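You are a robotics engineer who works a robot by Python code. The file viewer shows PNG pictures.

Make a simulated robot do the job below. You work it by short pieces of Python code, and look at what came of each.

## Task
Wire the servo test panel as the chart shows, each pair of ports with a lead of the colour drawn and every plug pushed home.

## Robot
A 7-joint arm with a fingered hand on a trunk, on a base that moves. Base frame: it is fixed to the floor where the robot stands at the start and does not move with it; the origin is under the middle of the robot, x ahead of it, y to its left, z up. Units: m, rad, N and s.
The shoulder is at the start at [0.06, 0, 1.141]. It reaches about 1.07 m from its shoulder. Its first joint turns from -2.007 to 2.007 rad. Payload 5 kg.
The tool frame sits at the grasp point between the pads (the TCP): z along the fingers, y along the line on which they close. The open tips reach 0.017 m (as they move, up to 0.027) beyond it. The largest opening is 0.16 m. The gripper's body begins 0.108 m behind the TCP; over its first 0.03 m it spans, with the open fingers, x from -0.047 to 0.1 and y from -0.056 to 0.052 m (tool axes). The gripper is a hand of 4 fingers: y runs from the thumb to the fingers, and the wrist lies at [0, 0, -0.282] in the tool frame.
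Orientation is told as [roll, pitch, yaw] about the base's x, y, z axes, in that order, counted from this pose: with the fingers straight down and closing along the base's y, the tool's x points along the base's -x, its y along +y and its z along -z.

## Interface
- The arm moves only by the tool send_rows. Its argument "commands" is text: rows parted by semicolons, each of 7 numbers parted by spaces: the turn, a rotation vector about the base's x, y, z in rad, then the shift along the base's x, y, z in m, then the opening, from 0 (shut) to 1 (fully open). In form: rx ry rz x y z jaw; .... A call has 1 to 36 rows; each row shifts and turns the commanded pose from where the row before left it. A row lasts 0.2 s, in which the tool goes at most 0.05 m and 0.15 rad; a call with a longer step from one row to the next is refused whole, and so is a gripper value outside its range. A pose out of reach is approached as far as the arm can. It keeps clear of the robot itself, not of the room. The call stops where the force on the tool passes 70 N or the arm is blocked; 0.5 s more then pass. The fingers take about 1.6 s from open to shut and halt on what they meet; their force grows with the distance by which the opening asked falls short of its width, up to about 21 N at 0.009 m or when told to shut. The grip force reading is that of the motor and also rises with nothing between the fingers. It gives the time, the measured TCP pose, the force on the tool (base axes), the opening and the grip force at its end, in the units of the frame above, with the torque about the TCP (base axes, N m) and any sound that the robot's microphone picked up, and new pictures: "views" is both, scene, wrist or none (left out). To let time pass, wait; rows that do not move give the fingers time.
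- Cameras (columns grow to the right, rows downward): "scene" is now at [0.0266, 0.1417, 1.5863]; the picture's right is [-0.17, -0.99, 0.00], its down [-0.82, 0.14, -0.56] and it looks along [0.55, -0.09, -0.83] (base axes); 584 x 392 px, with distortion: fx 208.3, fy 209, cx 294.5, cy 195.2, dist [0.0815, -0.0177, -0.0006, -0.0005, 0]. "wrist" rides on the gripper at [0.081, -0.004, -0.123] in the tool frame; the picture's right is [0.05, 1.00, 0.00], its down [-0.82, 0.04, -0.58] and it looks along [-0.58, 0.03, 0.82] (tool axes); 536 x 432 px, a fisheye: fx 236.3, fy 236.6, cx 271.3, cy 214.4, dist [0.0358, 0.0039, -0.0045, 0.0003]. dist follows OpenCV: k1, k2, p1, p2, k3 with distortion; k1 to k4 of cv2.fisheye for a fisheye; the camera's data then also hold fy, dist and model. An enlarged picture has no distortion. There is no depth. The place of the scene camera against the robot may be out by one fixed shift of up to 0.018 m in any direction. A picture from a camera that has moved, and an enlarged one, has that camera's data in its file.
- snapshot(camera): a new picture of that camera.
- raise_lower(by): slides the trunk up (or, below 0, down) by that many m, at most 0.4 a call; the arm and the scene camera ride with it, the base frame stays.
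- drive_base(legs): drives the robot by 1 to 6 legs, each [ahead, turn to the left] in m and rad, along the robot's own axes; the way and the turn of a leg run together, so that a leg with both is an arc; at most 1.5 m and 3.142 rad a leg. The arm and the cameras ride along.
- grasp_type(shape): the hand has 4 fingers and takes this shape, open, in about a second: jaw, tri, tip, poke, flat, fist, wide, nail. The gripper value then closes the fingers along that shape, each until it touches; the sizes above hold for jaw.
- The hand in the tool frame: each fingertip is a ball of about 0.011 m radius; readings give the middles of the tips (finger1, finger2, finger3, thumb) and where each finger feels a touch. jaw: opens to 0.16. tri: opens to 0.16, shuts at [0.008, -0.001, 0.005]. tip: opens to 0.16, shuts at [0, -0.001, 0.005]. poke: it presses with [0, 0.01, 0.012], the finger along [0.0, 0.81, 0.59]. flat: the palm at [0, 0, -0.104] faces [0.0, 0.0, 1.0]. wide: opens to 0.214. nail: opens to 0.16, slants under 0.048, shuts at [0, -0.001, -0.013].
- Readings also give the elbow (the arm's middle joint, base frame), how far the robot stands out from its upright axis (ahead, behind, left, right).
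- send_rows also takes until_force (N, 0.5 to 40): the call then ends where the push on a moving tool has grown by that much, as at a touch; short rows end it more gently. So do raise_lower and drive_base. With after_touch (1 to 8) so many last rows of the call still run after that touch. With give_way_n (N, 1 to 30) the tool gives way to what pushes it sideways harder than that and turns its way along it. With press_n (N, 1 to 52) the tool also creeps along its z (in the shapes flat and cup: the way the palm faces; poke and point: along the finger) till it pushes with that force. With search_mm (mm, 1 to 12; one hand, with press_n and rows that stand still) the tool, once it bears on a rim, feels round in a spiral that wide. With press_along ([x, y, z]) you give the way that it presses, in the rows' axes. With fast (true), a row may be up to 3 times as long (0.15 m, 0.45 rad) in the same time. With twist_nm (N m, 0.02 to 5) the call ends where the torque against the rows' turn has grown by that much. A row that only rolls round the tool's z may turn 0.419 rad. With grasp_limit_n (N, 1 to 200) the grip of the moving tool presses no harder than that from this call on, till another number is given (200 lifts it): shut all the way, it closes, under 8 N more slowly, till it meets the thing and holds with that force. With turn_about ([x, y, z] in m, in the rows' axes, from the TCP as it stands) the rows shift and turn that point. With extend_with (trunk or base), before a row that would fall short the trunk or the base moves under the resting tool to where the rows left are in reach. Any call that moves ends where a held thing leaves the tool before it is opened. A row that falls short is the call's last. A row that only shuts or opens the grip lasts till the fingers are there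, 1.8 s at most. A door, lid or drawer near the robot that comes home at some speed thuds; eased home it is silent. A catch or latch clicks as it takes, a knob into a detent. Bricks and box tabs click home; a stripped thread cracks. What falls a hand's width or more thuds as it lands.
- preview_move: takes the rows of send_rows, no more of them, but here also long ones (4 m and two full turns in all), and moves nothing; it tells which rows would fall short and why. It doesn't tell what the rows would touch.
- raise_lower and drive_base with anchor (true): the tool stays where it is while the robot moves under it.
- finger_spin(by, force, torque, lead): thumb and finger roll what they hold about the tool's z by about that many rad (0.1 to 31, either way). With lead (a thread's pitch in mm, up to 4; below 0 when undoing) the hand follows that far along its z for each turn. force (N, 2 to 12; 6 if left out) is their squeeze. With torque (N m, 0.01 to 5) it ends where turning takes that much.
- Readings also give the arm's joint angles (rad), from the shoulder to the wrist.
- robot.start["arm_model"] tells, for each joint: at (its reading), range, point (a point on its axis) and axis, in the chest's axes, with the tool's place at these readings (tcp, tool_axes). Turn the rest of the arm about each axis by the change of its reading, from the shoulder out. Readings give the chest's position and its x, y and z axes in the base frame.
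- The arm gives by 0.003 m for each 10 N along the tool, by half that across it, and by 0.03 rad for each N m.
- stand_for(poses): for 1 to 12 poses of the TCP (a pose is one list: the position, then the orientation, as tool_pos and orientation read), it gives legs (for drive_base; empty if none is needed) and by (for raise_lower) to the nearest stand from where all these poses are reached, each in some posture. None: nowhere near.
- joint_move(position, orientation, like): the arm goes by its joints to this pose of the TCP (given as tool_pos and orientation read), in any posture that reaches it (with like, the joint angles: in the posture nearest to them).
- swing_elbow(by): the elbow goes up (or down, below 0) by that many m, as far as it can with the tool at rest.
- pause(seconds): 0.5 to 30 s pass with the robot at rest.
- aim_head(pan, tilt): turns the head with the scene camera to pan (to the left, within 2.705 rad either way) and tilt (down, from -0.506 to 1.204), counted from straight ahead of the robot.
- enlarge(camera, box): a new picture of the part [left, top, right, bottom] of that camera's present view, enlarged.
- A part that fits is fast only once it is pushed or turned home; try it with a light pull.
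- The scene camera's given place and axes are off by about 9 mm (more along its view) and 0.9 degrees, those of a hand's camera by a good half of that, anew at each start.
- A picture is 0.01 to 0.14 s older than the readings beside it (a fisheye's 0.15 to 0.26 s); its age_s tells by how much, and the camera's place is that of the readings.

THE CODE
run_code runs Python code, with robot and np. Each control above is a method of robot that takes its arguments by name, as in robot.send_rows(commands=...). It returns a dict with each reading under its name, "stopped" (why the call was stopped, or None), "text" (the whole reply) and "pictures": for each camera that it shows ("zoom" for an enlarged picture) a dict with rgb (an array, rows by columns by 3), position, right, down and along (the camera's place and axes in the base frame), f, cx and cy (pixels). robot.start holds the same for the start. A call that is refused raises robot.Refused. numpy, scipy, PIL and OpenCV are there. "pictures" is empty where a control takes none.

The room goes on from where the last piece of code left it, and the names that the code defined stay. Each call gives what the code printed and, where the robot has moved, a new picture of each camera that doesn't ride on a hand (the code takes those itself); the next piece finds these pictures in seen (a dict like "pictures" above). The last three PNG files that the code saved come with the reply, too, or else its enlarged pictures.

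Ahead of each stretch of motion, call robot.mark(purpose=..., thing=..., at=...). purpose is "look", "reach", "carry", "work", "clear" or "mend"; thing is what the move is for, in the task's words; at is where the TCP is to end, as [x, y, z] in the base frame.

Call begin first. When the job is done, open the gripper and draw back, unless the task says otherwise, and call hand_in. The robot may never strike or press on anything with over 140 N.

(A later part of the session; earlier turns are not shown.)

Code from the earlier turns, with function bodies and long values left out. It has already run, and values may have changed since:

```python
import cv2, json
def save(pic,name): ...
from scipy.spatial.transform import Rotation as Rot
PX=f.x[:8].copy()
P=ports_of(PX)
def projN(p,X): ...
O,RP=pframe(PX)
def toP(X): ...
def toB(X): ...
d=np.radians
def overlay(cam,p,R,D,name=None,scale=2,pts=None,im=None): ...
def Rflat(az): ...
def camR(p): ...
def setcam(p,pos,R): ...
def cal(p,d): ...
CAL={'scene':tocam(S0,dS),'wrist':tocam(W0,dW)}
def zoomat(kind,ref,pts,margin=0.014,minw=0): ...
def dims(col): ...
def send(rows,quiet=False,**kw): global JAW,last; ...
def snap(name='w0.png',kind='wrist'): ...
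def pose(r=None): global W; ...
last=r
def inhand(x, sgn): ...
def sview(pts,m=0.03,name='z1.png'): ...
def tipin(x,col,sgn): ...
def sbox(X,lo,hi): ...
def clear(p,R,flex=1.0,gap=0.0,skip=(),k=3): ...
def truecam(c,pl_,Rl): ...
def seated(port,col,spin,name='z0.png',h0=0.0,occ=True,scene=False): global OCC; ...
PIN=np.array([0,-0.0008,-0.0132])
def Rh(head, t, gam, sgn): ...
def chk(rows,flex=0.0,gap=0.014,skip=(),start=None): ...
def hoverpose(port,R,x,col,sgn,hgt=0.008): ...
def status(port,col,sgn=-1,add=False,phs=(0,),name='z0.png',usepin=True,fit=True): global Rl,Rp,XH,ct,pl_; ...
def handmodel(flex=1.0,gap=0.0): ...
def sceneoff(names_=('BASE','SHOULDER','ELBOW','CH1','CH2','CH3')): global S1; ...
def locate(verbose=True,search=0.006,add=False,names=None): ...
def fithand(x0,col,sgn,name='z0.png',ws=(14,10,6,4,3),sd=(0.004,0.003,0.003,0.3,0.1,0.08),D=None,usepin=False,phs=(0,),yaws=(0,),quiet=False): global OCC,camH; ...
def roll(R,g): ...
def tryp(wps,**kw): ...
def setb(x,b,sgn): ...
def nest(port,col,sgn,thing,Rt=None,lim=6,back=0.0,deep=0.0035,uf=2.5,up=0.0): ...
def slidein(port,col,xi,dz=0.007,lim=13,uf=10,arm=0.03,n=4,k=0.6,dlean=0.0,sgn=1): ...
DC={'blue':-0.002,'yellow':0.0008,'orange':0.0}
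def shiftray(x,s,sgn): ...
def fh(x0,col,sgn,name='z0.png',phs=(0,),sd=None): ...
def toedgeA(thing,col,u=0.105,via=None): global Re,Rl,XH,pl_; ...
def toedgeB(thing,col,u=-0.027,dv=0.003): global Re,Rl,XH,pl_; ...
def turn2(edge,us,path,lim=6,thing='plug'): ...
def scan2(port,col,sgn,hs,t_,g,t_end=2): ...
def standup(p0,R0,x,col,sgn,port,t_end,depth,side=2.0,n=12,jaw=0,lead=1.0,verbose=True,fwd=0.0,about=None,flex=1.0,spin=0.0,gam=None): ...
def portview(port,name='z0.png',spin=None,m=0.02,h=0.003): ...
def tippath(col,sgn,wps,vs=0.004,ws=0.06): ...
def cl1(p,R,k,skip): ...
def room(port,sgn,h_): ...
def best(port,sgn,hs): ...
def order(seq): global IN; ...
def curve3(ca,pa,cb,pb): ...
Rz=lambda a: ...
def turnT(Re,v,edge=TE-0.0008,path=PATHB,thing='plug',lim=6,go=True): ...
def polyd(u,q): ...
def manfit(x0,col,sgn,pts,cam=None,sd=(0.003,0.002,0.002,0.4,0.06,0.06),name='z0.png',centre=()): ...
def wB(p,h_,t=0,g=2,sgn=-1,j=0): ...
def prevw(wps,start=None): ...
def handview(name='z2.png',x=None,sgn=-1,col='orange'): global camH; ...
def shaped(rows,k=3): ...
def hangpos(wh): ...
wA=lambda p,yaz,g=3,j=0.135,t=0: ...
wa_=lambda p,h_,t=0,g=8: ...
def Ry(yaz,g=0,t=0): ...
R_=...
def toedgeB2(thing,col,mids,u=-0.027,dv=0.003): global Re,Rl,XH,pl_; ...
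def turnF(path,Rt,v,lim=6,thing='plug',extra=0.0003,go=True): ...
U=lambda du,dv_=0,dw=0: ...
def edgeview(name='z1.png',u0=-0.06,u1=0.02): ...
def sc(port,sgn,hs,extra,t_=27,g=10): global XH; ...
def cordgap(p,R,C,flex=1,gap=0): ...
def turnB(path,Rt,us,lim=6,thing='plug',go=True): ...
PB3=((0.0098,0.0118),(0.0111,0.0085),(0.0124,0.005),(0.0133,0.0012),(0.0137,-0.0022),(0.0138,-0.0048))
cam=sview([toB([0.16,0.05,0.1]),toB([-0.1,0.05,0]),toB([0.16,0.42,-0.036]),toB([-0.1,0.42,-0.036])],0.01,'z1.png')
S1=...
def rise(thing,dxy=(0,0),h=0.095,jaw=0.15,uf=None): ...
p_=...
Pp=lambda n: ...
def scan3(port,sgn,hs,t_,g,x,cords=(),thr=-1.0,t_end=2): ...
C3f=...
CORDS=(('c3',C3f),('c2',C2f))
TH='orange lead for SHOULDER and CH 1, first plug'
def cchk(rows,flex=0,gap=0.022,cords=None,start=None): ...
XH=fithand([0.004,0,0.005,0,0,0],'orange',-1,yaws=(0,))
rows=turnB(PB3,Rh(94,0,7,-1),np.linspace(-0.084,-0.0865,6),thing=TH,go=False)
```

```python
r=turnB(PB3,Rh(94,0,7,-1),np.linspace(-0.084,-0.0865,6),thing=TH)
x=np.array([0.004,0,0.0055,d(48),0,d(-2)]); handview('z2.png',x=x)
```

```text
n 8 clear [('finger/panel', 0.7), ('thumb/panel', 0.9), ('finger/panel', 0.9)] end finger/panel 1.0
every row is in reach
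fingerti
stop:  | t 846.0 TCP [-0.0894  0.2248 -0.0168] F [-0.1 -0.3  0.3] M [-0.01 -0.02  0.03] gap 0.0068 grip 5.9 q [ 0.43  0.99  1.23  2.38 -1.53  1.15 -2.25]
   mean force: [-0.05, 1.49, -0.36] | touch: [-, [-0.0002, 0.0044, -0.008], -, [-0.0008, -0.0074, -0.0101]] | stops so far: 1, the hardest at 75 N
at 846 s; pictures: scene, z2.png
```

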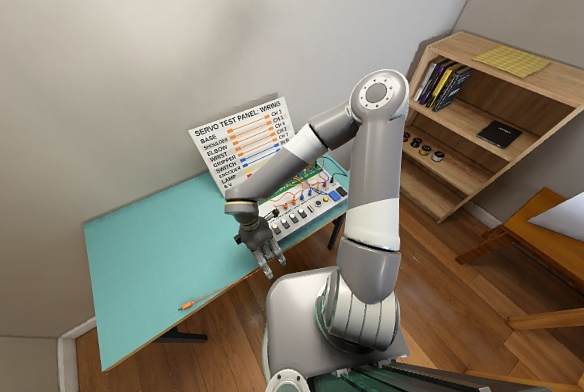

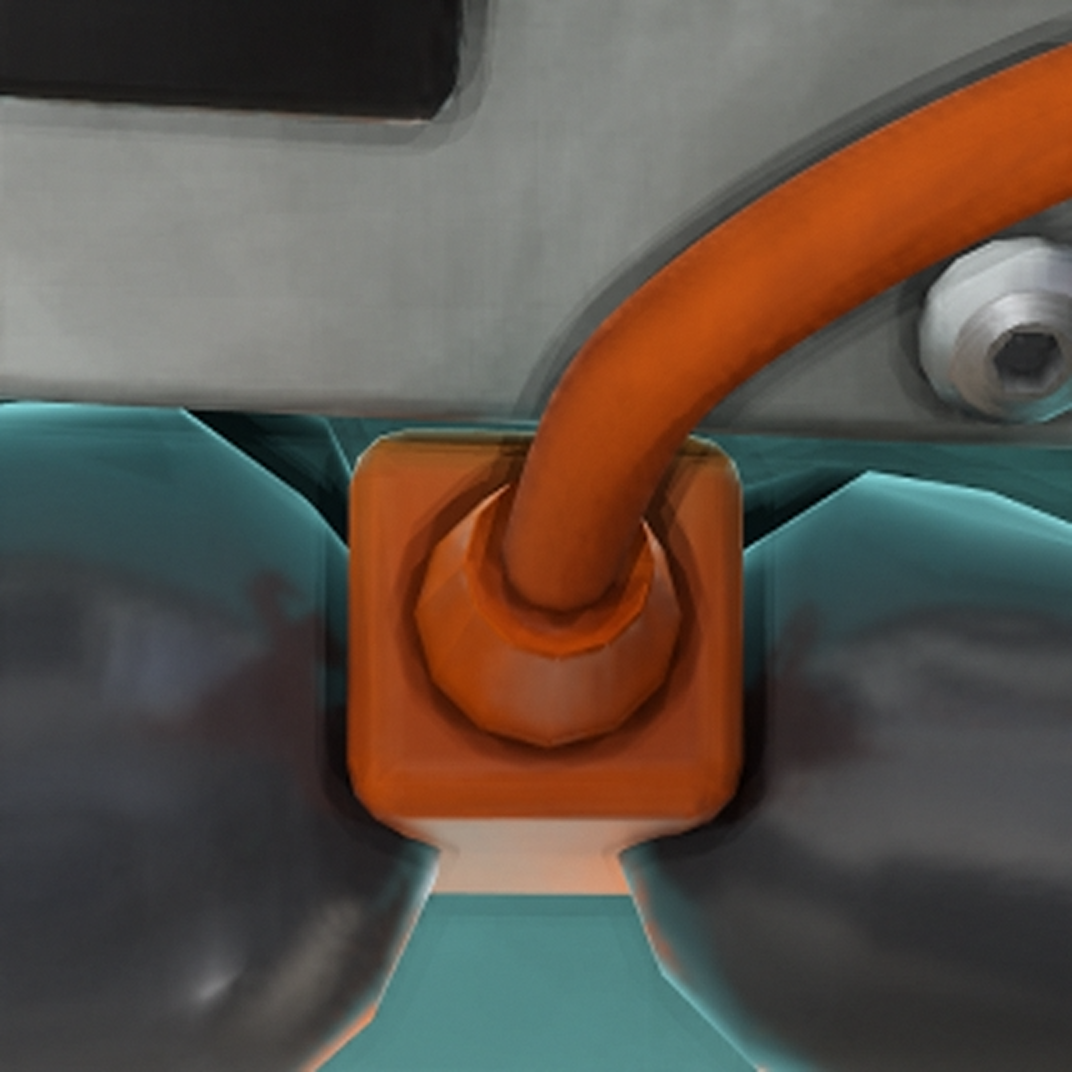

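```python
x=manfit(x,'orange',-1,[(0,351,490),(0,349,620),(0,349,770),(0,742,500),(0,744,630),(0,741,780),(0,410,432),(0,490,432),(0,690,437),(0,470,893),(0,590,895)],centre=[(-0.021,561,564),(-0.013,548,618)])
XH=setb(x,x[0]-0.0004,-1)
port='CH1'
scan3('CH1',-1,range(42,58,2),26,10,XH,CORDS,thr=-5)
```

```text
in hand: behind 3.3 side -0.6 off 2.3 mm; pivot 46.2 yaw -3.2 roll -2.7 deg [ 0.2  0.6  0.1  0.1  0.8  0.5 -0.6 -0.1 -0.9 -0.9 -0.1 -0.2  1.8  0.6
 -1.1 -0.2 -0.3 -1.6 -0.1 -0.9 -0.2]
set [ 2.9 -0.6  2.2]
CH1 sgn -1 head 42 yaz 132 thumb/CH2 -1.9 {'c3:finger': -5, 'c3:nail': 2}
CH1 sgn -1 head 44 yaz 134 thumb/CH2 -1.3 {'c3:finger': -6, 'c3:nail': 2}
CH1 sgn -1 head 46 yaz 136 nail/CH2 -1.0 {'c3:finger': -6, 'c3:nail': 1, 'c3:outer+1': 5}
CH1 sgn -1 head 48 yaz 138 nail/CH2 -0.7 {'c3:finger': -7, 'c3:nail': 1, 'c3:outer+1': 3}
CH1 sgn -1 head 50 yaz 140 nail/CH2 -0.2 {'c3:finger': -7, 'c3:nail': 0, 'c3:outer+1': 0}
CH1 sgn -1 head 52 yaz 142 nail/CH2 0.3 {'c3:finger': -7, 'c3:nail': 0, 'c3:outer+1': -3}
CH1 sgn -1 head 54 yaz 144 nail/CH2 0.9 {'c3:finger': -8, 'c3:nail': -1, 'c3:outer+1': -6}
CH1 sgn -1 head 56 yaz 146 nail/CH2 1.6 {'c3:finger': -8, 'c3:nail': 0, 'c3:outer+1': -9}
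at 846 s; pictures: z0.png
```

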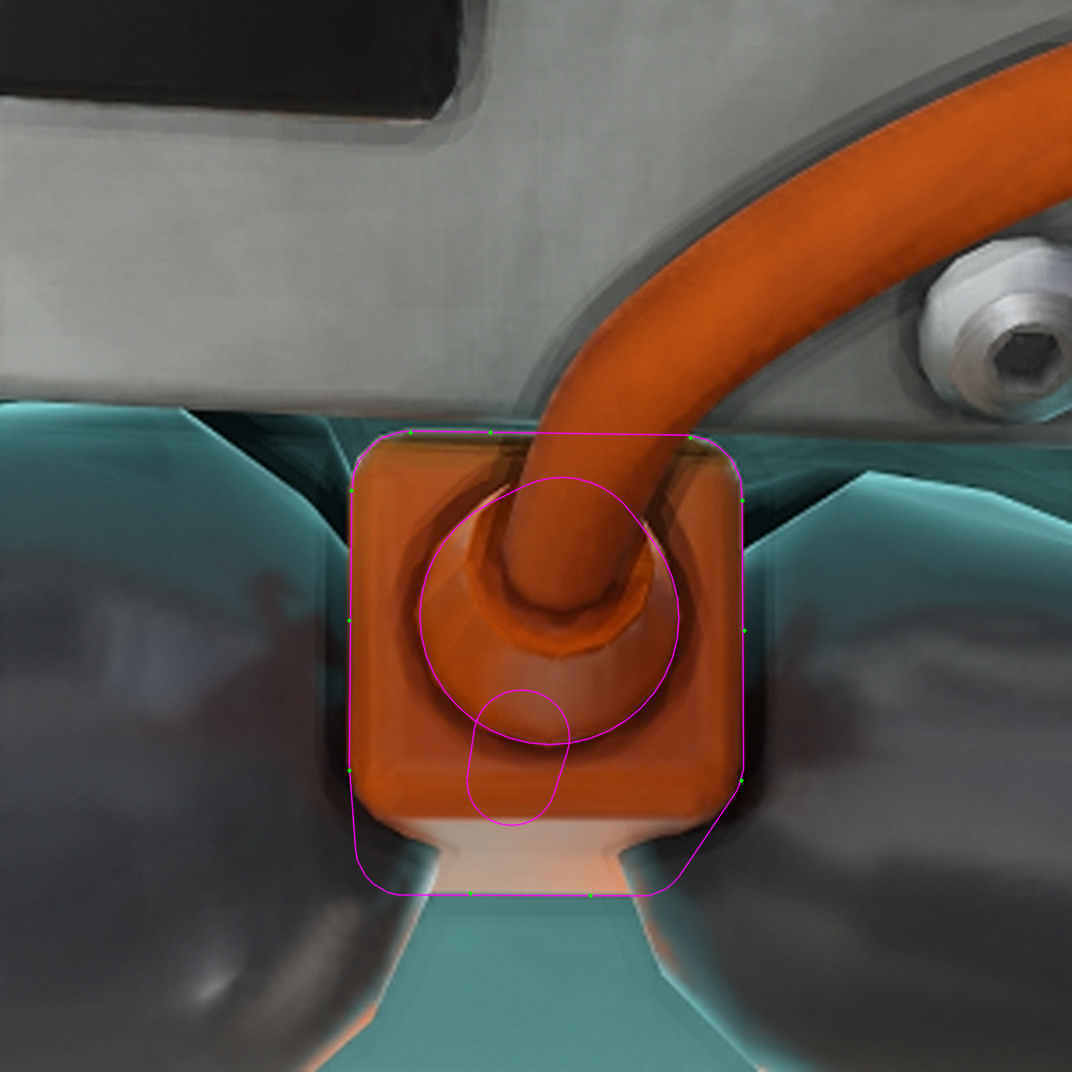

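```python
head=51
pc,Rc=pose(); pl_,Rl=locate(); off=pc-pl_; pp=toP(pc+Rc@PIN)
Rt=Rh(head,26,10,-1); ph=hoverpose(port,Rt,XH,'orange',-1,0.016); print(pp,toP(ph+Rt@PIN))
wps=[(pc+RP@[0,0.003,0.002],Rc,0),(pc+RP@[0,0.006,0.026],Rc,0),wB([-0.065,0.232,0.08],86,3,8),wB([0.01,0.222,0.135],68,13,9),wB([0.085,0.18,0.115],53,24,10),(ph+[0,0,0.022],Rt,0),(ph,Rt,0)]
r1=tryp(wps,vs=0.027,ws=0.135); chk(r1,flex=1,gap=0); cchk(r1,1,0)
```

```text
rings 2 shift [ 0.3 -2.4 -1.1] rot [-1.5 -0.1 -1.3] rms 0.63
[-0.08668279  0.22675244 -0.00310961] [0.11176877 0.17574937 0.04340693]
17 every row is in reach

n 17 clear [('nail/CH2', 4.5), ('nail/CH2', 8.6), ('finger/panel', 9.1)] end nail/CH2 4.5
cords {'c2:nail': 5, 'c3:finger': 1, 'c3:nail': 0, 'c2:thumb': 6, 'c3:outer+1': 6}
at 846 s; pictures: scene, 4604_zoom.png
```

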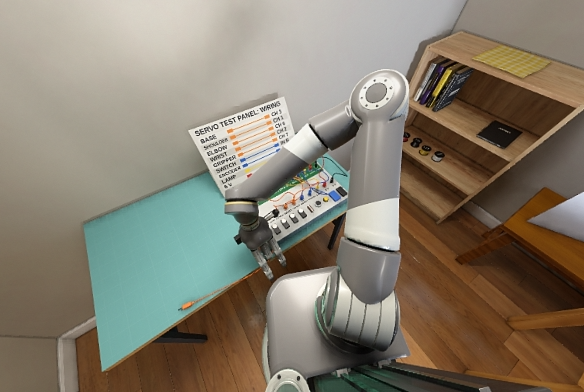

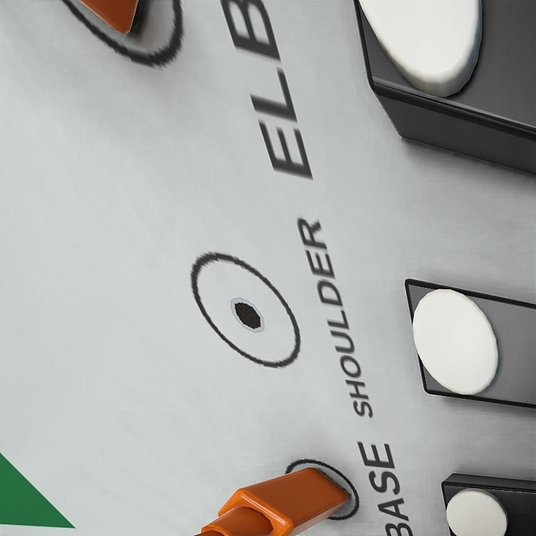

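```python
ph2=ph+RP@[0.002,0.003,0.002]
wps=[(pc+RP@[0,0.003,0.002],Rc,0),(pc+RP@[0,0.006,0.026],Rc,0),wB([-0.062,0.232,0.08],86,3,8),wB([0.02,0.222,0.13],68,13,9),wB([0.102,0.187,0.112],53,24,10),(ph2+[0,0,0.022],Rt,0),(ph2,Rt,0)]
r1=tryp(wps,vs=0.027,ws=0.135); chk(r1,flex=1,gap=0); cchk(r1,1,0)
robot.mark(purpose='carry',thing=TH,at=list(ph2))
send(r1,grasp_limit_n=7)
snap('w0.png'); handview('z2.png')
status(port,'orange',-1,fit=False)
SO=sceneoff(('SHOULDER','CH4','CH5'))
cs_=sview([toB([0.14,0.25,0.0]),toB([0,0.1,0.06]),toB([0.12,0.1,0.06]),toB([-0.1,0.45,-0.03])],0.02,'z1.png')
```

```text
17 every row is in reach

n 17 clear [('nail/CH2', 8.1), ('finger/panel', 9.0), ('nail/CH2', 12.3)] end nail/CH2 8.1
cords {'c3:finger': 5, 'c3:nail': 2, 'c2:thumb': 10, 'c2:nail': 9, 'c3:outer+1': 10}
stop:  | t 849.4 TCP [0.1085 0.177  0.0325] F [ 0.3  0.2 -0.3] M [ 0.01 -0.02  0.  ] gap 0.006 grip 6.8 q [-0.02  1.07  0.91  1.46 -1.43  1.87 -2.42]
   mean force: [-0.06, -0.5, -0.43] | touch: [-, [0.0002, 0.004, -0.0079], -, [-0.0008, -0.0076, -0.0087]] | stops so far: 1, the hardest at 75 N
rings 7 shift [ 0.1 -1.3 -0.1] rot [-0.1  1.1 -1.8] rms 0.41
tip centre - hole (mm) [ 0.89  2.45 18.23] axis [ 0.107  0.312 -0.944] off vertical 19.2 [('nail/CH2', 7.1), ('thumb/CH2', 9.6), ('finger/CH2', 26.7)]
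scene off [-0.7  0.3  0. ] 3
at 849 s; pictures: scene, w0.png, z2.png, z1.png
```

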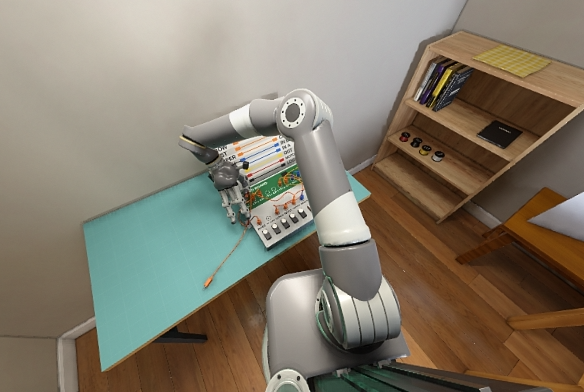

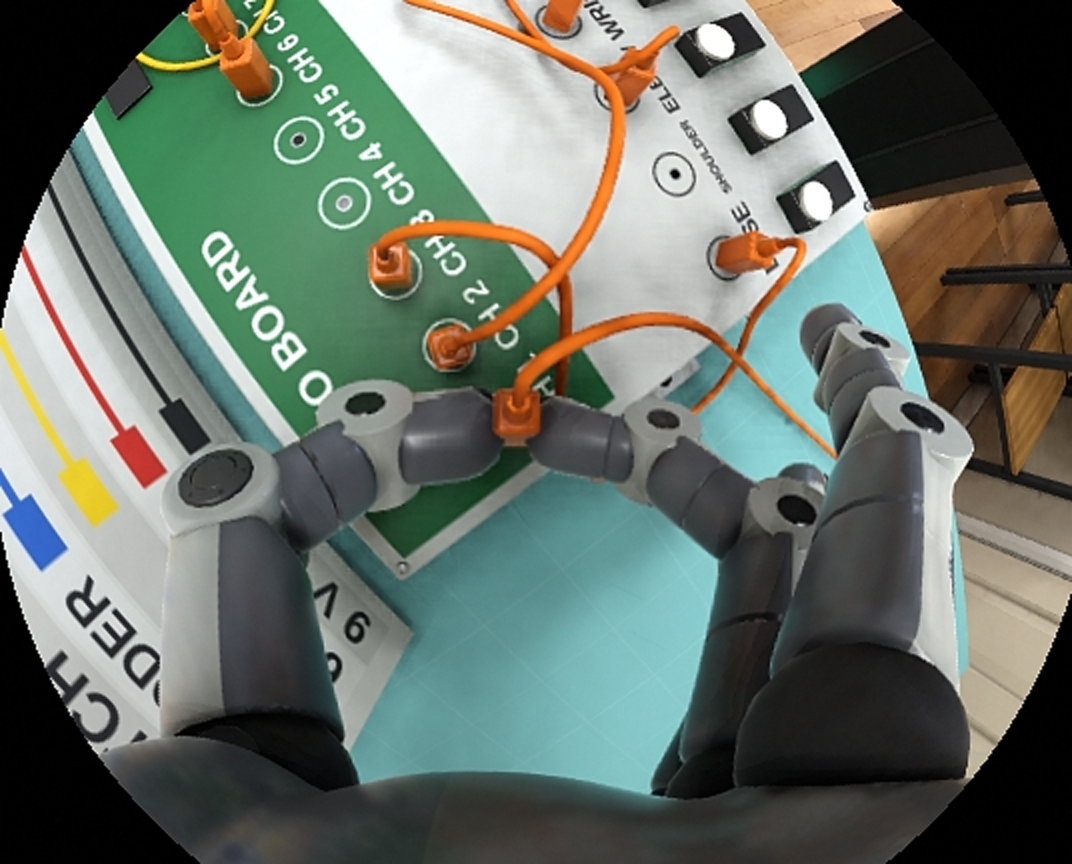

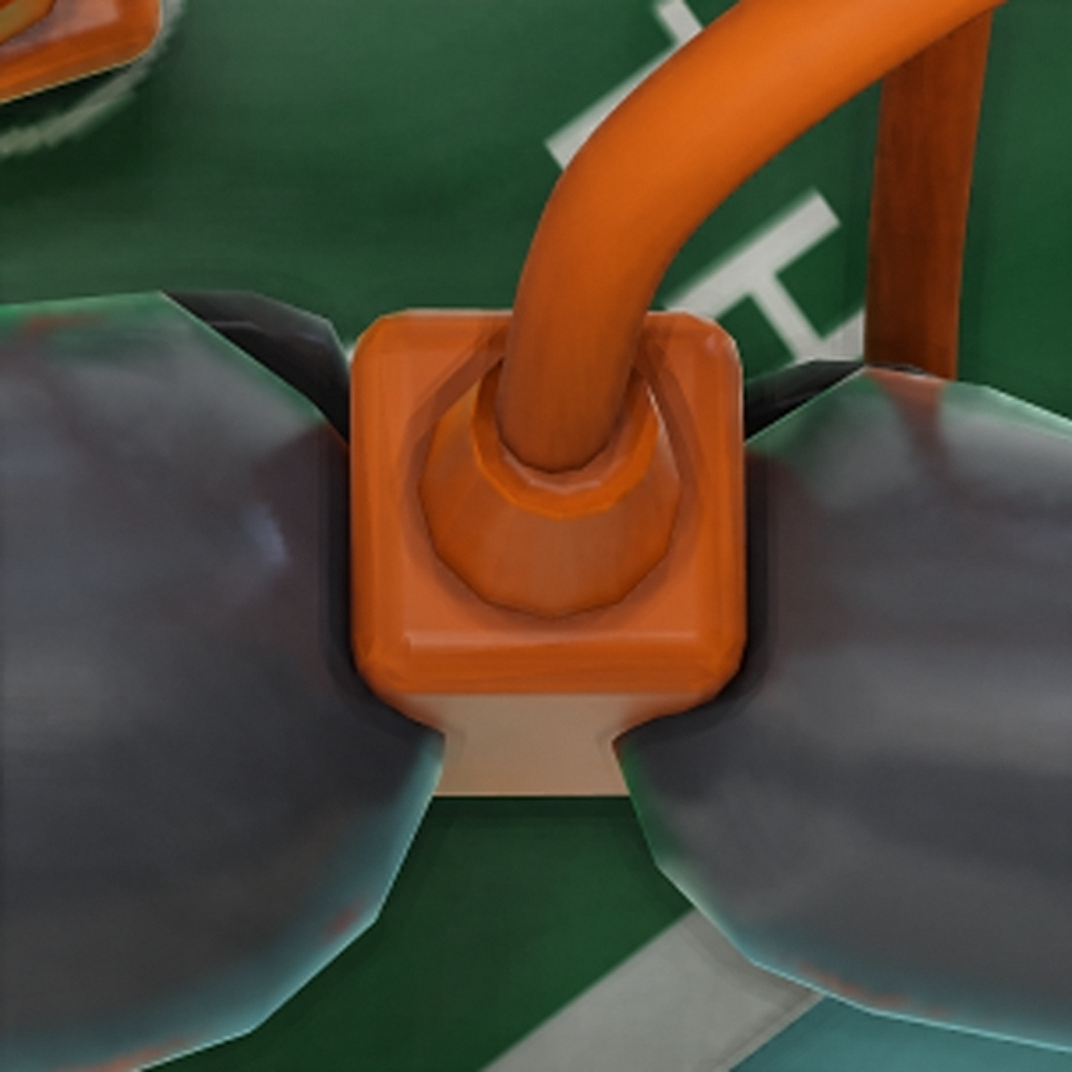

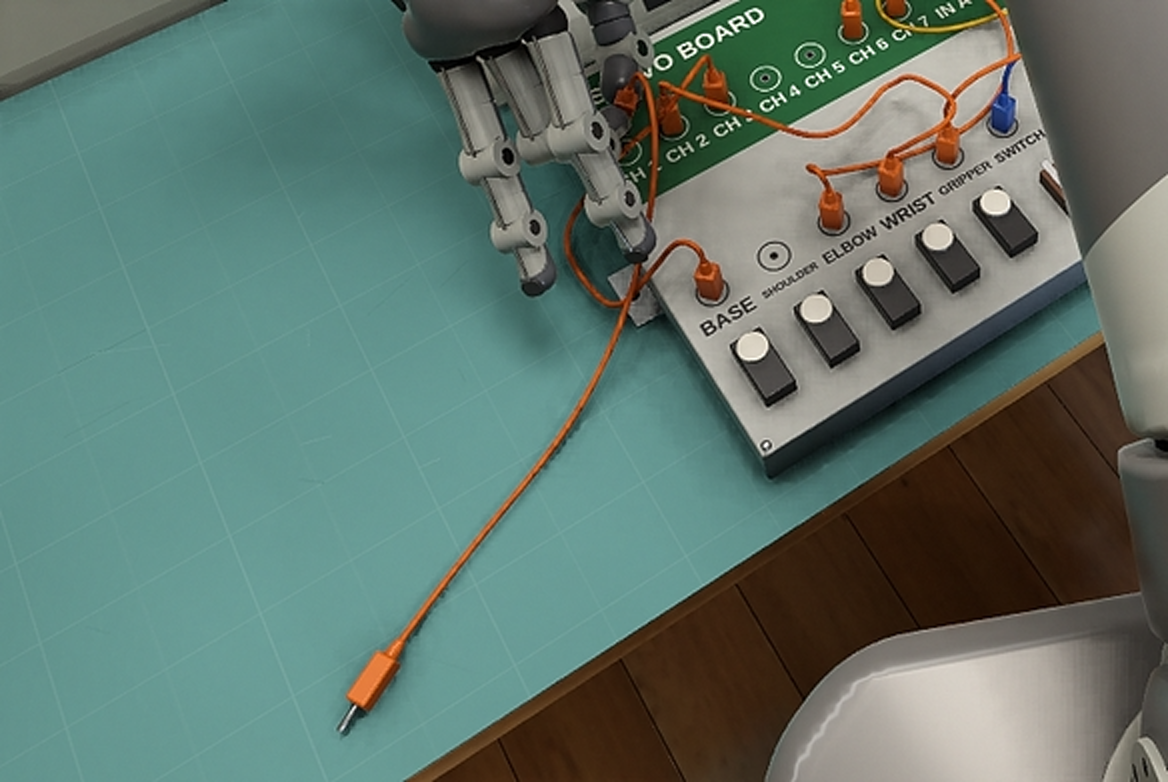

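```python
x=manfit(XH,'orange',-1,[(0,353,390),(0,351,500),(0,352,640),(0,744,390),(0,746,500),(0,747,630),(0,410,311),(0,480,310),(0,675,312),(0,470,796),(0,600,796)],centre=[(-0.021,565,424),(-0.013,551,488)])
XH=setb(x,x[0]-0.0004,-1)
status(port,'orange',-1,fit=False)
cam=cal(zoomat('scene',S1,[P[port],pl_+Rl@PIN],0.014),CAL['scene']); cam=setcam(cam,cam['position']-SO,camR(cam)); p_,R_=inhand(XH,-1); overlay(cam,pl_+Rl@p_,Rl@R_,dims('orange'),name='z1.png')
```

```text
in hand: behind 3.3 side -0.2 off 2.8 mm; pivot 44.0 yaw -3.2 roll -3.2 deg [ 0.1  1.   0.4  0.7  0.8  0.3 -1.3 -0.7 -0.8 -0.6 -0.4 -0.3  1.6  0.5
  0.1  0.1  0.2  0.3 -0.1  0.  -0.2]
set [ 2.9 -0.3  2.7]
rings 7 shift [ 0.1 -1.3 -0.1] rot [-0.1  1.1 -1.8] rms 0.42
tip centre - hole (mm) [ 1.08  3.09 18.38] axis [ 0.131  0.339 -0.931] off vertical 21.3 [('nail/CH2', 7.1), ('thumb/CH2', 9.6), ('finger/CH2', 26.7)]
Traceback (most recent call last):
  File "code428", line 4, in <module>
    cam=cal(zoomat('scene',S1,[P[port],pl_+Rl@PIN],0.014),CAL['scene']); cam=setcam(cam,cam['position']-SO,camR(cam)); p_,R_=inhand(XH,-1); overlay(cam,pl_+Rl@p_,Rl@R_,dims('orange'),name='z1.png')
  File "code14", line 7, in cal
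    R=camR(p); return setcam(p,np.array(p['position'])+R@d[:3],R@Rot.from_rotvec(d[3:6]).as_matrix())
  File "code14", line 3, in camR
    M=np.stack([p['right'],p['down'],p['along']],1); U,_,V=np.linalg.svd(M); return U@V
                ~^^^^^^^^^
TypeError: 'NoneType' object is not subscriptable
at 849 s; pictures: z0.png
```

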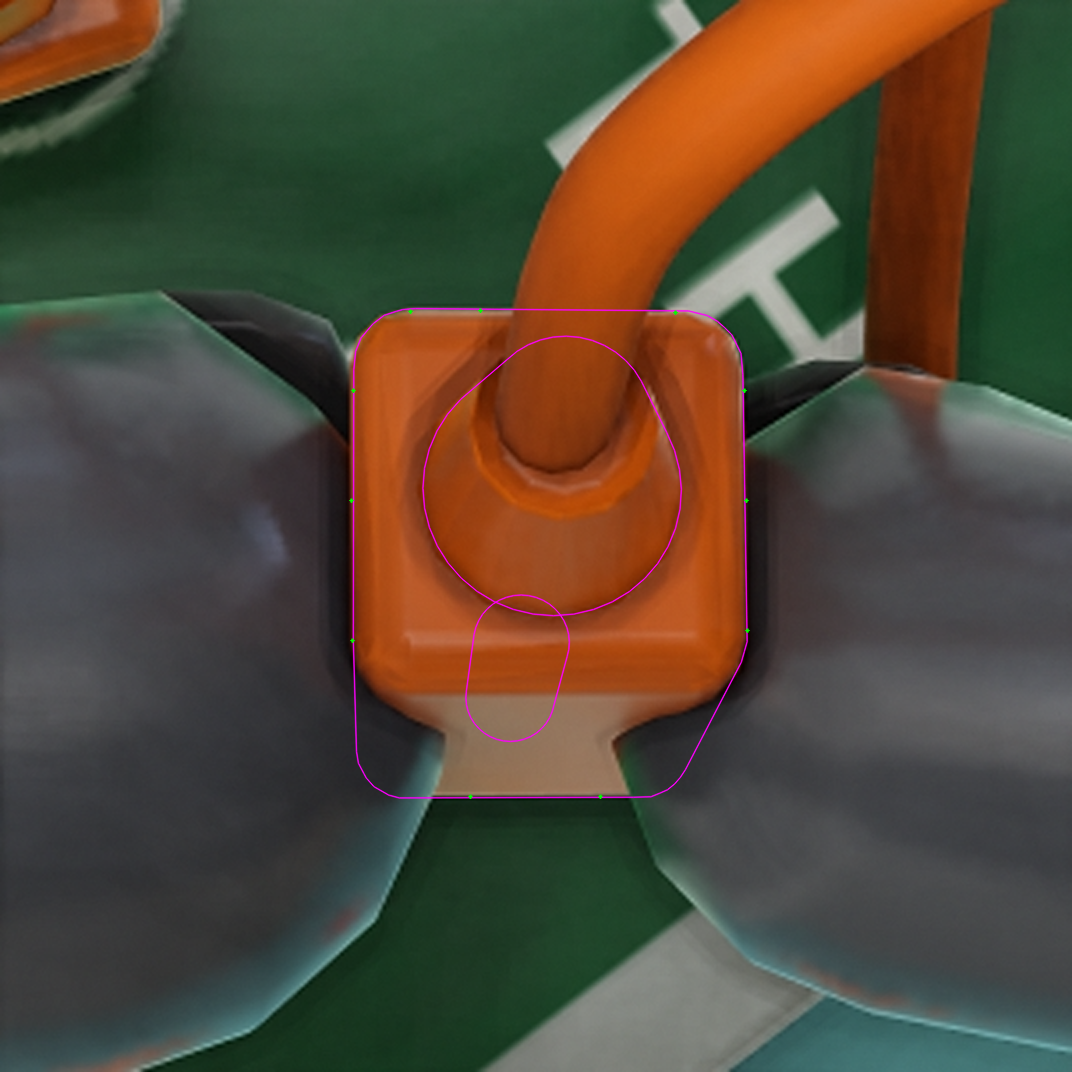

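```python
def sover(name='z1.png',sgn=-1,m=0.025):
    global SO
    SO=sceneoff(('SHOULDER','CH4','CH5'))
    cam=cal(zoomat('scene',S1,[P[port],pl_+Rl@PIN],m),CAL['scene']); cam=setcam(cam,cam['position']-SO,camR(cam)); p_,R_=inhand(XH,sgn); overlay(cam,pl_+Rl@p_,Rl@R_,dims('orange'),name=name)
sover()
```

```text
scene off [-0.7  0.3  0. ] 3
at 849 s; pictures: z1.png
```

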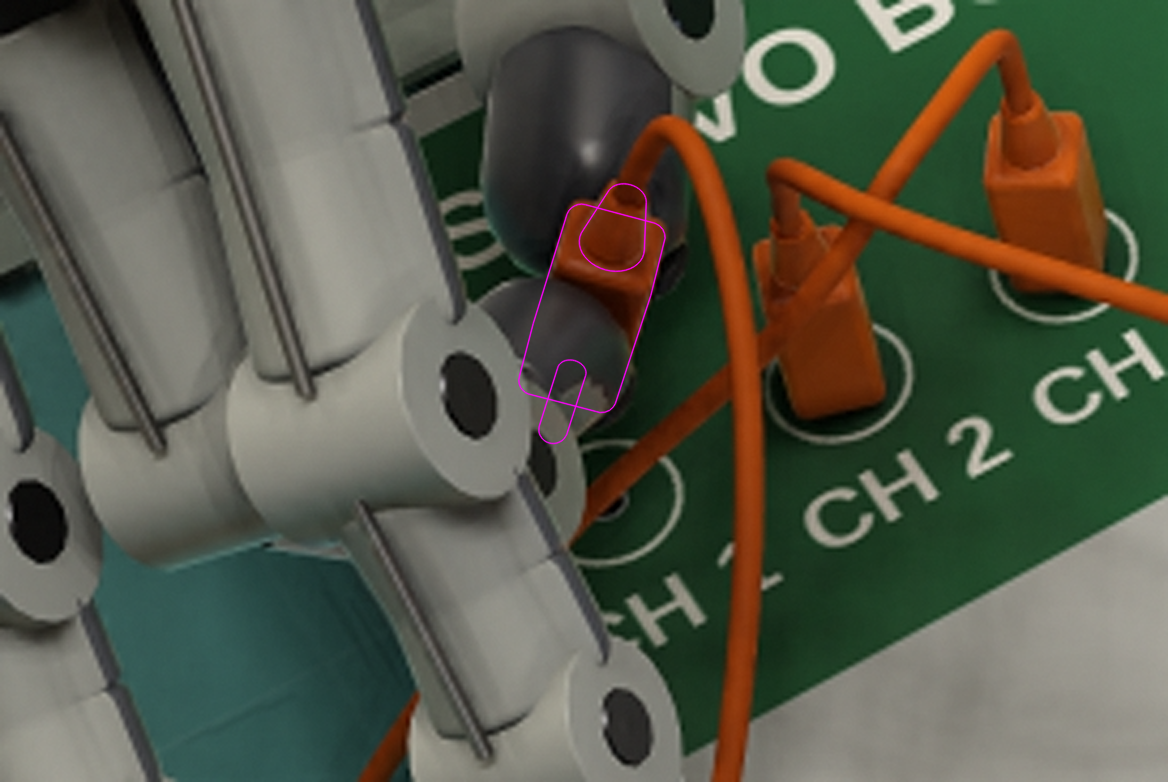

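```python
x2=seated('CH2','orange',PX[3]+d(65),name='z0.png')
print(dims('orange'))
def ch2gap(p,R,flex=1,gap=0):
    nm,X,rr=handmodel(flex,gap); Y=(X@R.T+p-P['CH2'])@Rflat(x2[1]); D=dims('orange')
    b=sbox(Y,[-D[2],-D[1],0],[D[2],D[1],0.026])-rr; r_=np.hypot(Y[:,0],Y[:,1]); c=np.where(Y[:,2]>0.05,np.hypot(r_,Y[:,2]-0.05),r_)-0.003-rr
    i=b.argmin(); j=c.argmin(); return nm[i],round(float(b[i])*1000,1),nm[j],round(float(c[j])*1000,1)
for h_ in (48,51,54):
  for t_ in (26,22):
    R=Rh(h_,t_,10,-1); pe=hoverpose(port,R,XH,'orange',-1,0.0)
    r_,x1=standup(pe,R,XH,'orange',-1,port,2,0.002,gam=5.5,n=6,verbose=False); p,R2=pe,R; o=[ch2gap(p,R2)]
    for r in r_:
        R2=Rot.from_rotvec(r[:3]).as_matrix()@R2; p=p+r[3:6]; o.append(ch2gap(p,R2))
    p=p-[0,0,0.0055]
    print(h_,t_,[(a[0],a[1],a[3]) for a in o[::2]],'in',ch2gap(p,R2),'open',ch2gap(p,R2,0,0.011),[(a,float(b)) for a,b in clear(p,R2,skip=(port,'CH2'),k=3)])
```

```text
CH2 gap under the plug 0.97 mm n 147 spin 71
[0.013, 0.006, 0.006, 0.0018, 0.014, 0.00175, 0.0016]
48 26 [('thumb', -0.3, 3.2), ('thumb', 2.8, 7.4), ('thumb', 5.7, 10.7), ('thumb', 8.7, 13.6)] in ('thumb', 8.7, 'thumb', 13.6) open ('thumb', 8.9, 'thumb', 13.7) [('nail/panel', 6.9), ('thumb/panel', 8.6), ('outer+1/panel', 9.3)]
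48 22 [('thumb', -2.4, 1.9), ('thumb', 1.3, 6.0), ('thumb', 4.9, 9.9), ('thumb', 8.5, 13.4)] in ('thumb', 8.5, 'thumb', 13.4) open ('thumb', 8.8, 'thumb', 13.5) [('nail/panel', 6.9), ('thumb/panel', 8.6), ('finger/panel', 9.8)]
51 26 [('nail', 0.8, 3.9), ('thumb', 4.2, 8.4), ('thumb', 7.0, 11.6), ('thumb', 10.0, 14.8)] in ('thumb', 9.9, 'thumb', 14.8) open ('thumb', 10.1, 'thumb', 14.9) [('outer+1/panel', 6.1), ('nail/panel', 6.9), ('thumb/panel', 8.6)]
51 22 [('thumb', -1.0, 2.6), ('thumb', 2.7, 7.0), ('thumb', 6.2, 10.9), ('thumb', 9.8, 14.6)] in ('thumb', 9.8, 'thumb', 14.6) open ('thumb', 10.0, 'thumb', 14.7) [('outer+1/panel', 6.5), ('nail/panel', 6.9), ('thumb/panel', 8.6)]
54 26 [('nail', 1.4, 4.8), ('thumb', 5.4, 9.3), ('thumb', 8.3, 12.6), ('thumb', 11.2, 15.8)] in ('thumb', 11.2, 'thumb', 15.8) open ('thumb', 11.3, 'thumb', 16.1) [('outer+1/panel', 3.7), ('nail/panel', 6.9), ('thumb/panel', 8.6)]
54 22 [('thumb', 0.0, 3.5), ('thumb', 4.0, 8.0), ('thumb', 7.5, 11.8), ('thumb', 11.0, 15.7)] in ('thumb', 11.0, 'thumb', 15.7) open ('thumb', 11.2, 'thumb', 15.9) [('outer+1/panel', 4.0), ('nail/panel', 6.9), ('thumb/panel', 8.6)]
at 849 s; pictures: z0.png
```

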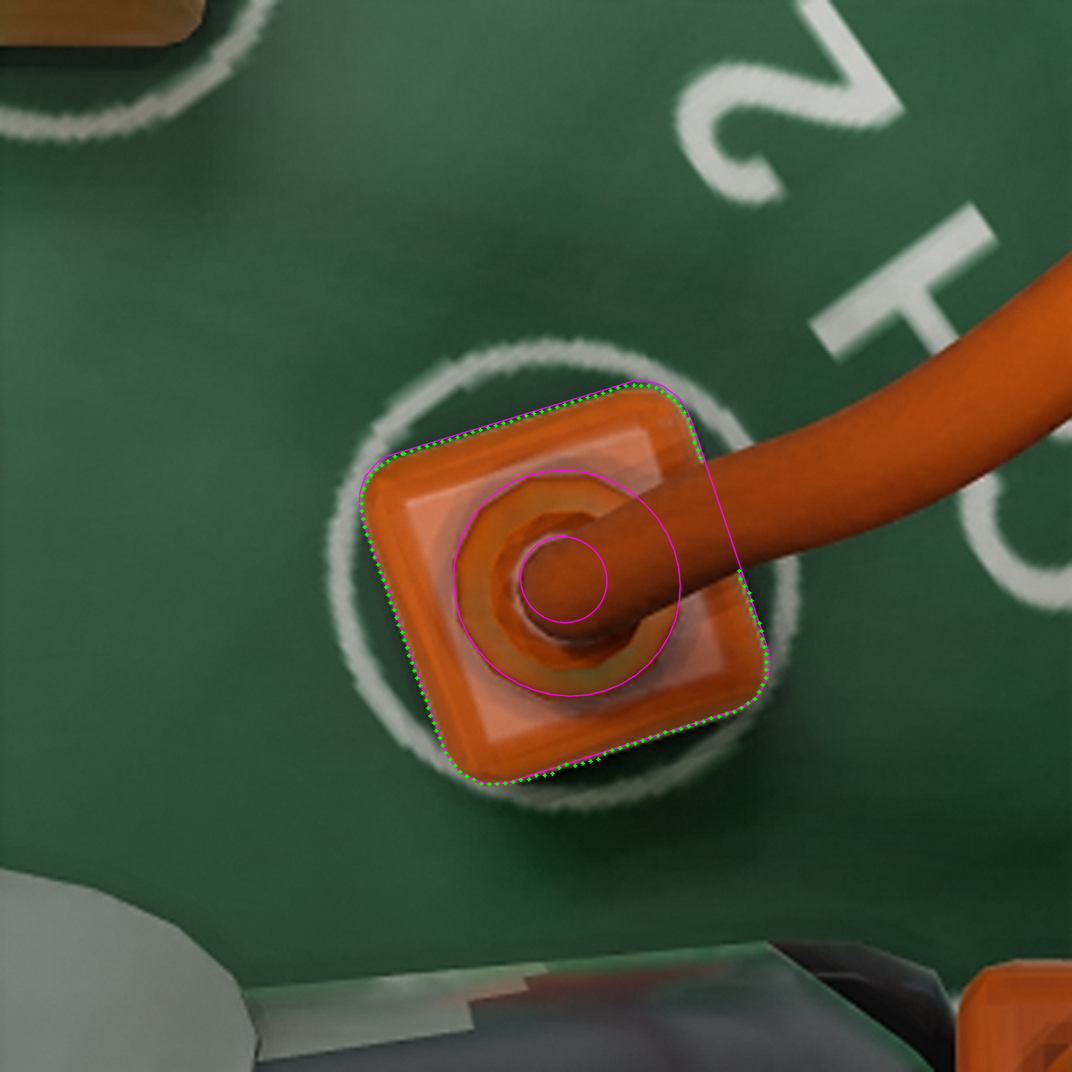

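```python
head=53; Rt=Rh(head,29,10,-1); pe=hoverpose(port,Rt,XH,'orange',-1,0.0); print(ch2gap(pe,Rt),clear(pe,Rt,skip=(port,'CH2')),cordgap(pe,Rt,C3f))
pl_,Rl=locate()
nest(port,'orange',-1,TH,Rt=Rt,lim=5,uf=2.8)
handview('z2.png'); snap('w0.png')
```

```text
('nail', 2.2, 'nail', 5.6) [('nail/panel', np.float64(10.8)), ('thumb/panel', np.float64(12.6)), ('outer+1/BASE', np.float64(14.1))] {'finger': -6, 'nail': 7, 'outer+1': -3}
rings 7 shift [ 0.1 -1.3 -0.1] rot [-0.1  1.1 -1.8] rms 0.41
stop: stopped in row 10: the force on the tool changed by as much as was ask | t 851.9 TCP [0.1078 0.1732 0.014 ] F [-0.5 -0.3  0.9] M [ 0.02 -0.03  0.02] gap 0.0048 grip 4.8 q [-0.09  1.1   0.85  1.42 -1.47  1.9  -2.47]
   touch: [-, [-0.0003, 0.0052, -0.0122], -, [0.0, -0.0074, -0.0121]] | stops so far: 1, the hardest at 75 N
rings 7 shift [-1.1 -2.7 -0.3] rot [ 0.6  2.5 -2.1] rms 0.61
tip centre - hole (mm) [ 0.29 -1.48 -1.08] axis [ 0.083  0.297 -0.951] off vertical 18.0 [('nail/CH2', 0.3), ('thumb/CH2', 1.7), ('nail/panel', 9.7)]
at 853 s; pictures: scene, z0.png, z2.png, w0.png
```

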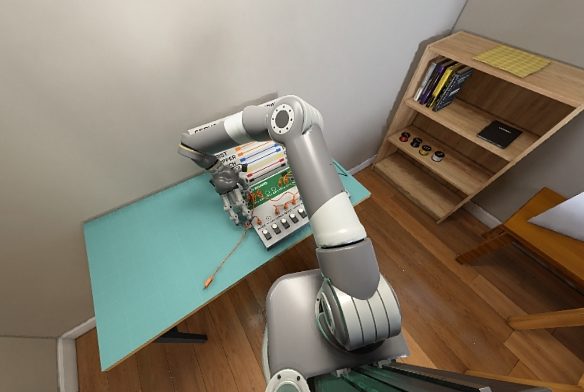

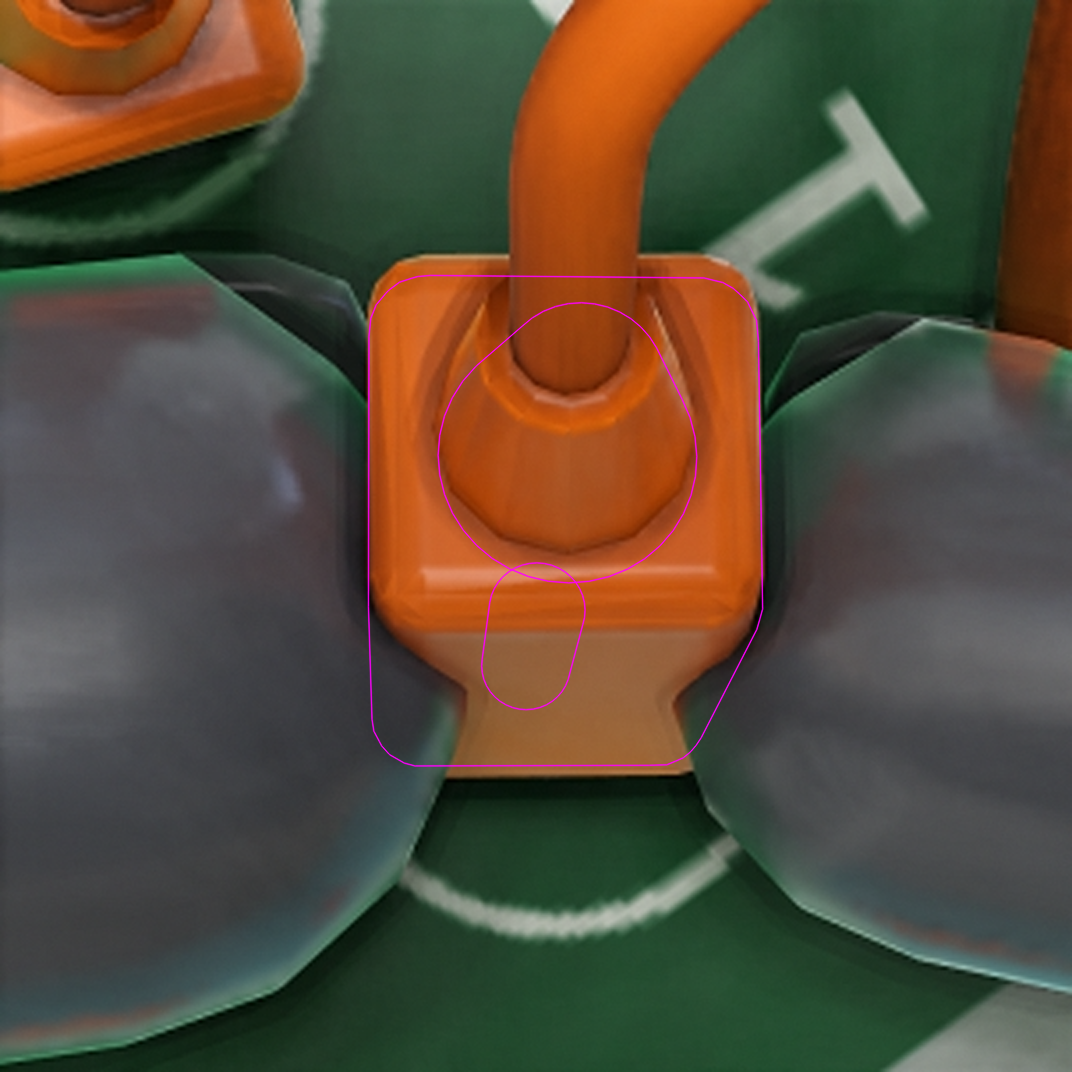

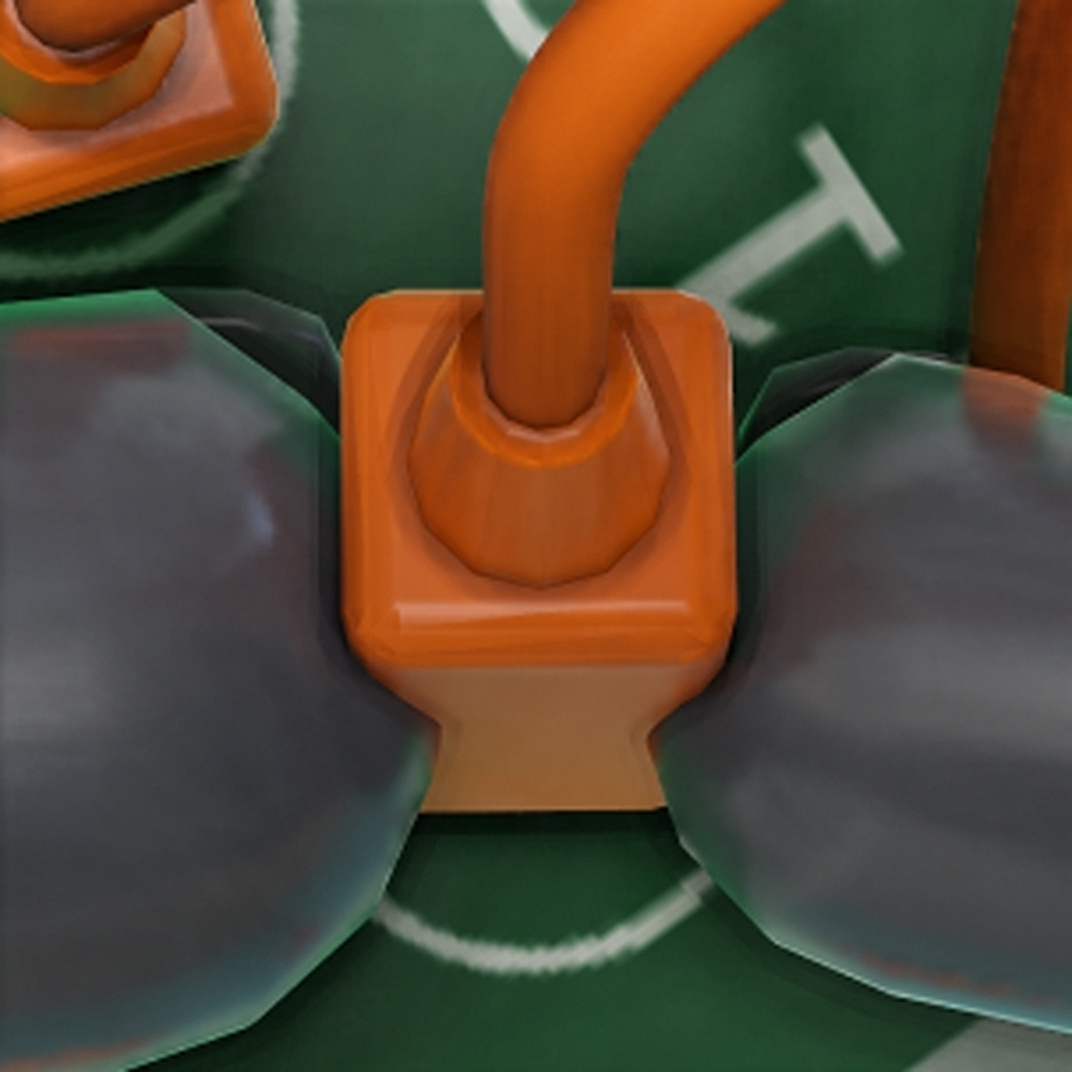

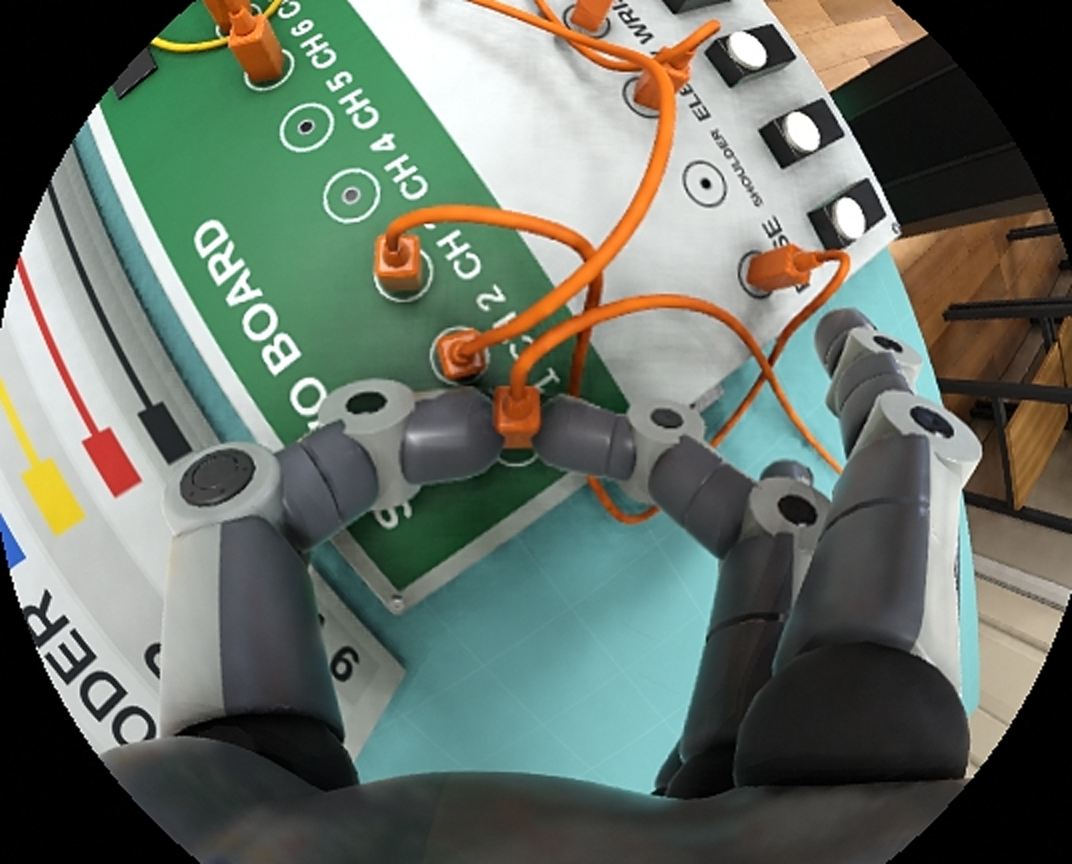

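```python
x=manfit(XH,'orange',-1,[(0,342,380),(0,342,500),(0,343,610),(0,732,380),(0,735,500),(0,736,600),(0,400,291),(0,460,290),(0,660,291),(0,450,812),(0,620,810)],centre=[(-0.021,545,374),(-0.013,540,457)])
XH=setb(x,x[0]-0.0004,-1)
status(port,'orange',-1,fit=False)
cam=truecam(camH,pl_,Rl); im=cv2.resize(cam['rgb'],None,fx=2,fy=2,interpolation=cv2.INTER_CUBIC).copy()
X=[P[port]+r_*np.array([np.cos(a),np.sin(a),0]) for a in np.linspace(0,6.28,40) for r_ in (0.0088,0.0021)]
for q in projN(cam,np.array(X)): cv2.circle(im,tuple(np.round(q*2+0.5).astype(int)),2,(255,0,255),-1)
ct,_=tipin(XH,'orange',-1); q=projN(cam,pl_+Rl@ct); cv2.circle(im,tuple(np.round(q*2+0.5).astype(int)),5,(0,255,255),-1)
save(im,'z2.png'); sover()
```

```text
in hand: behind 3.9 side -0.0 off 3.5 mm; pivot 40.3 yaw -1.6 roll -3.5 deg [ 1.   1.   0.5  1.   1.   0.3 -1.3 -1.1 -1.6 -0.6 -0.8 -0.1  1.9 -0.1
  0.7  0.3  0.1  0.4 -0.2  0.5 -0.1]
set [ 3.5 -0.   3.4]
rings 7 shift [-1.1 -2.7 -0.5] rot [ 0.7  2.1 -2.4] rms 0.6
tip centre - hole (mm) [ 0.32  0.25 -1.29] axis [ 0.101  0.36  -0.927] off vertical 22.0 [('nail/CH2', 0.4), ('thumb/CH2', 1.8), ('nail/panel', 9.8)]
scene off [-0.9  0.2  0. ] 3
at 853 s; pictures: z0.png, z2.png, z1.png
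```

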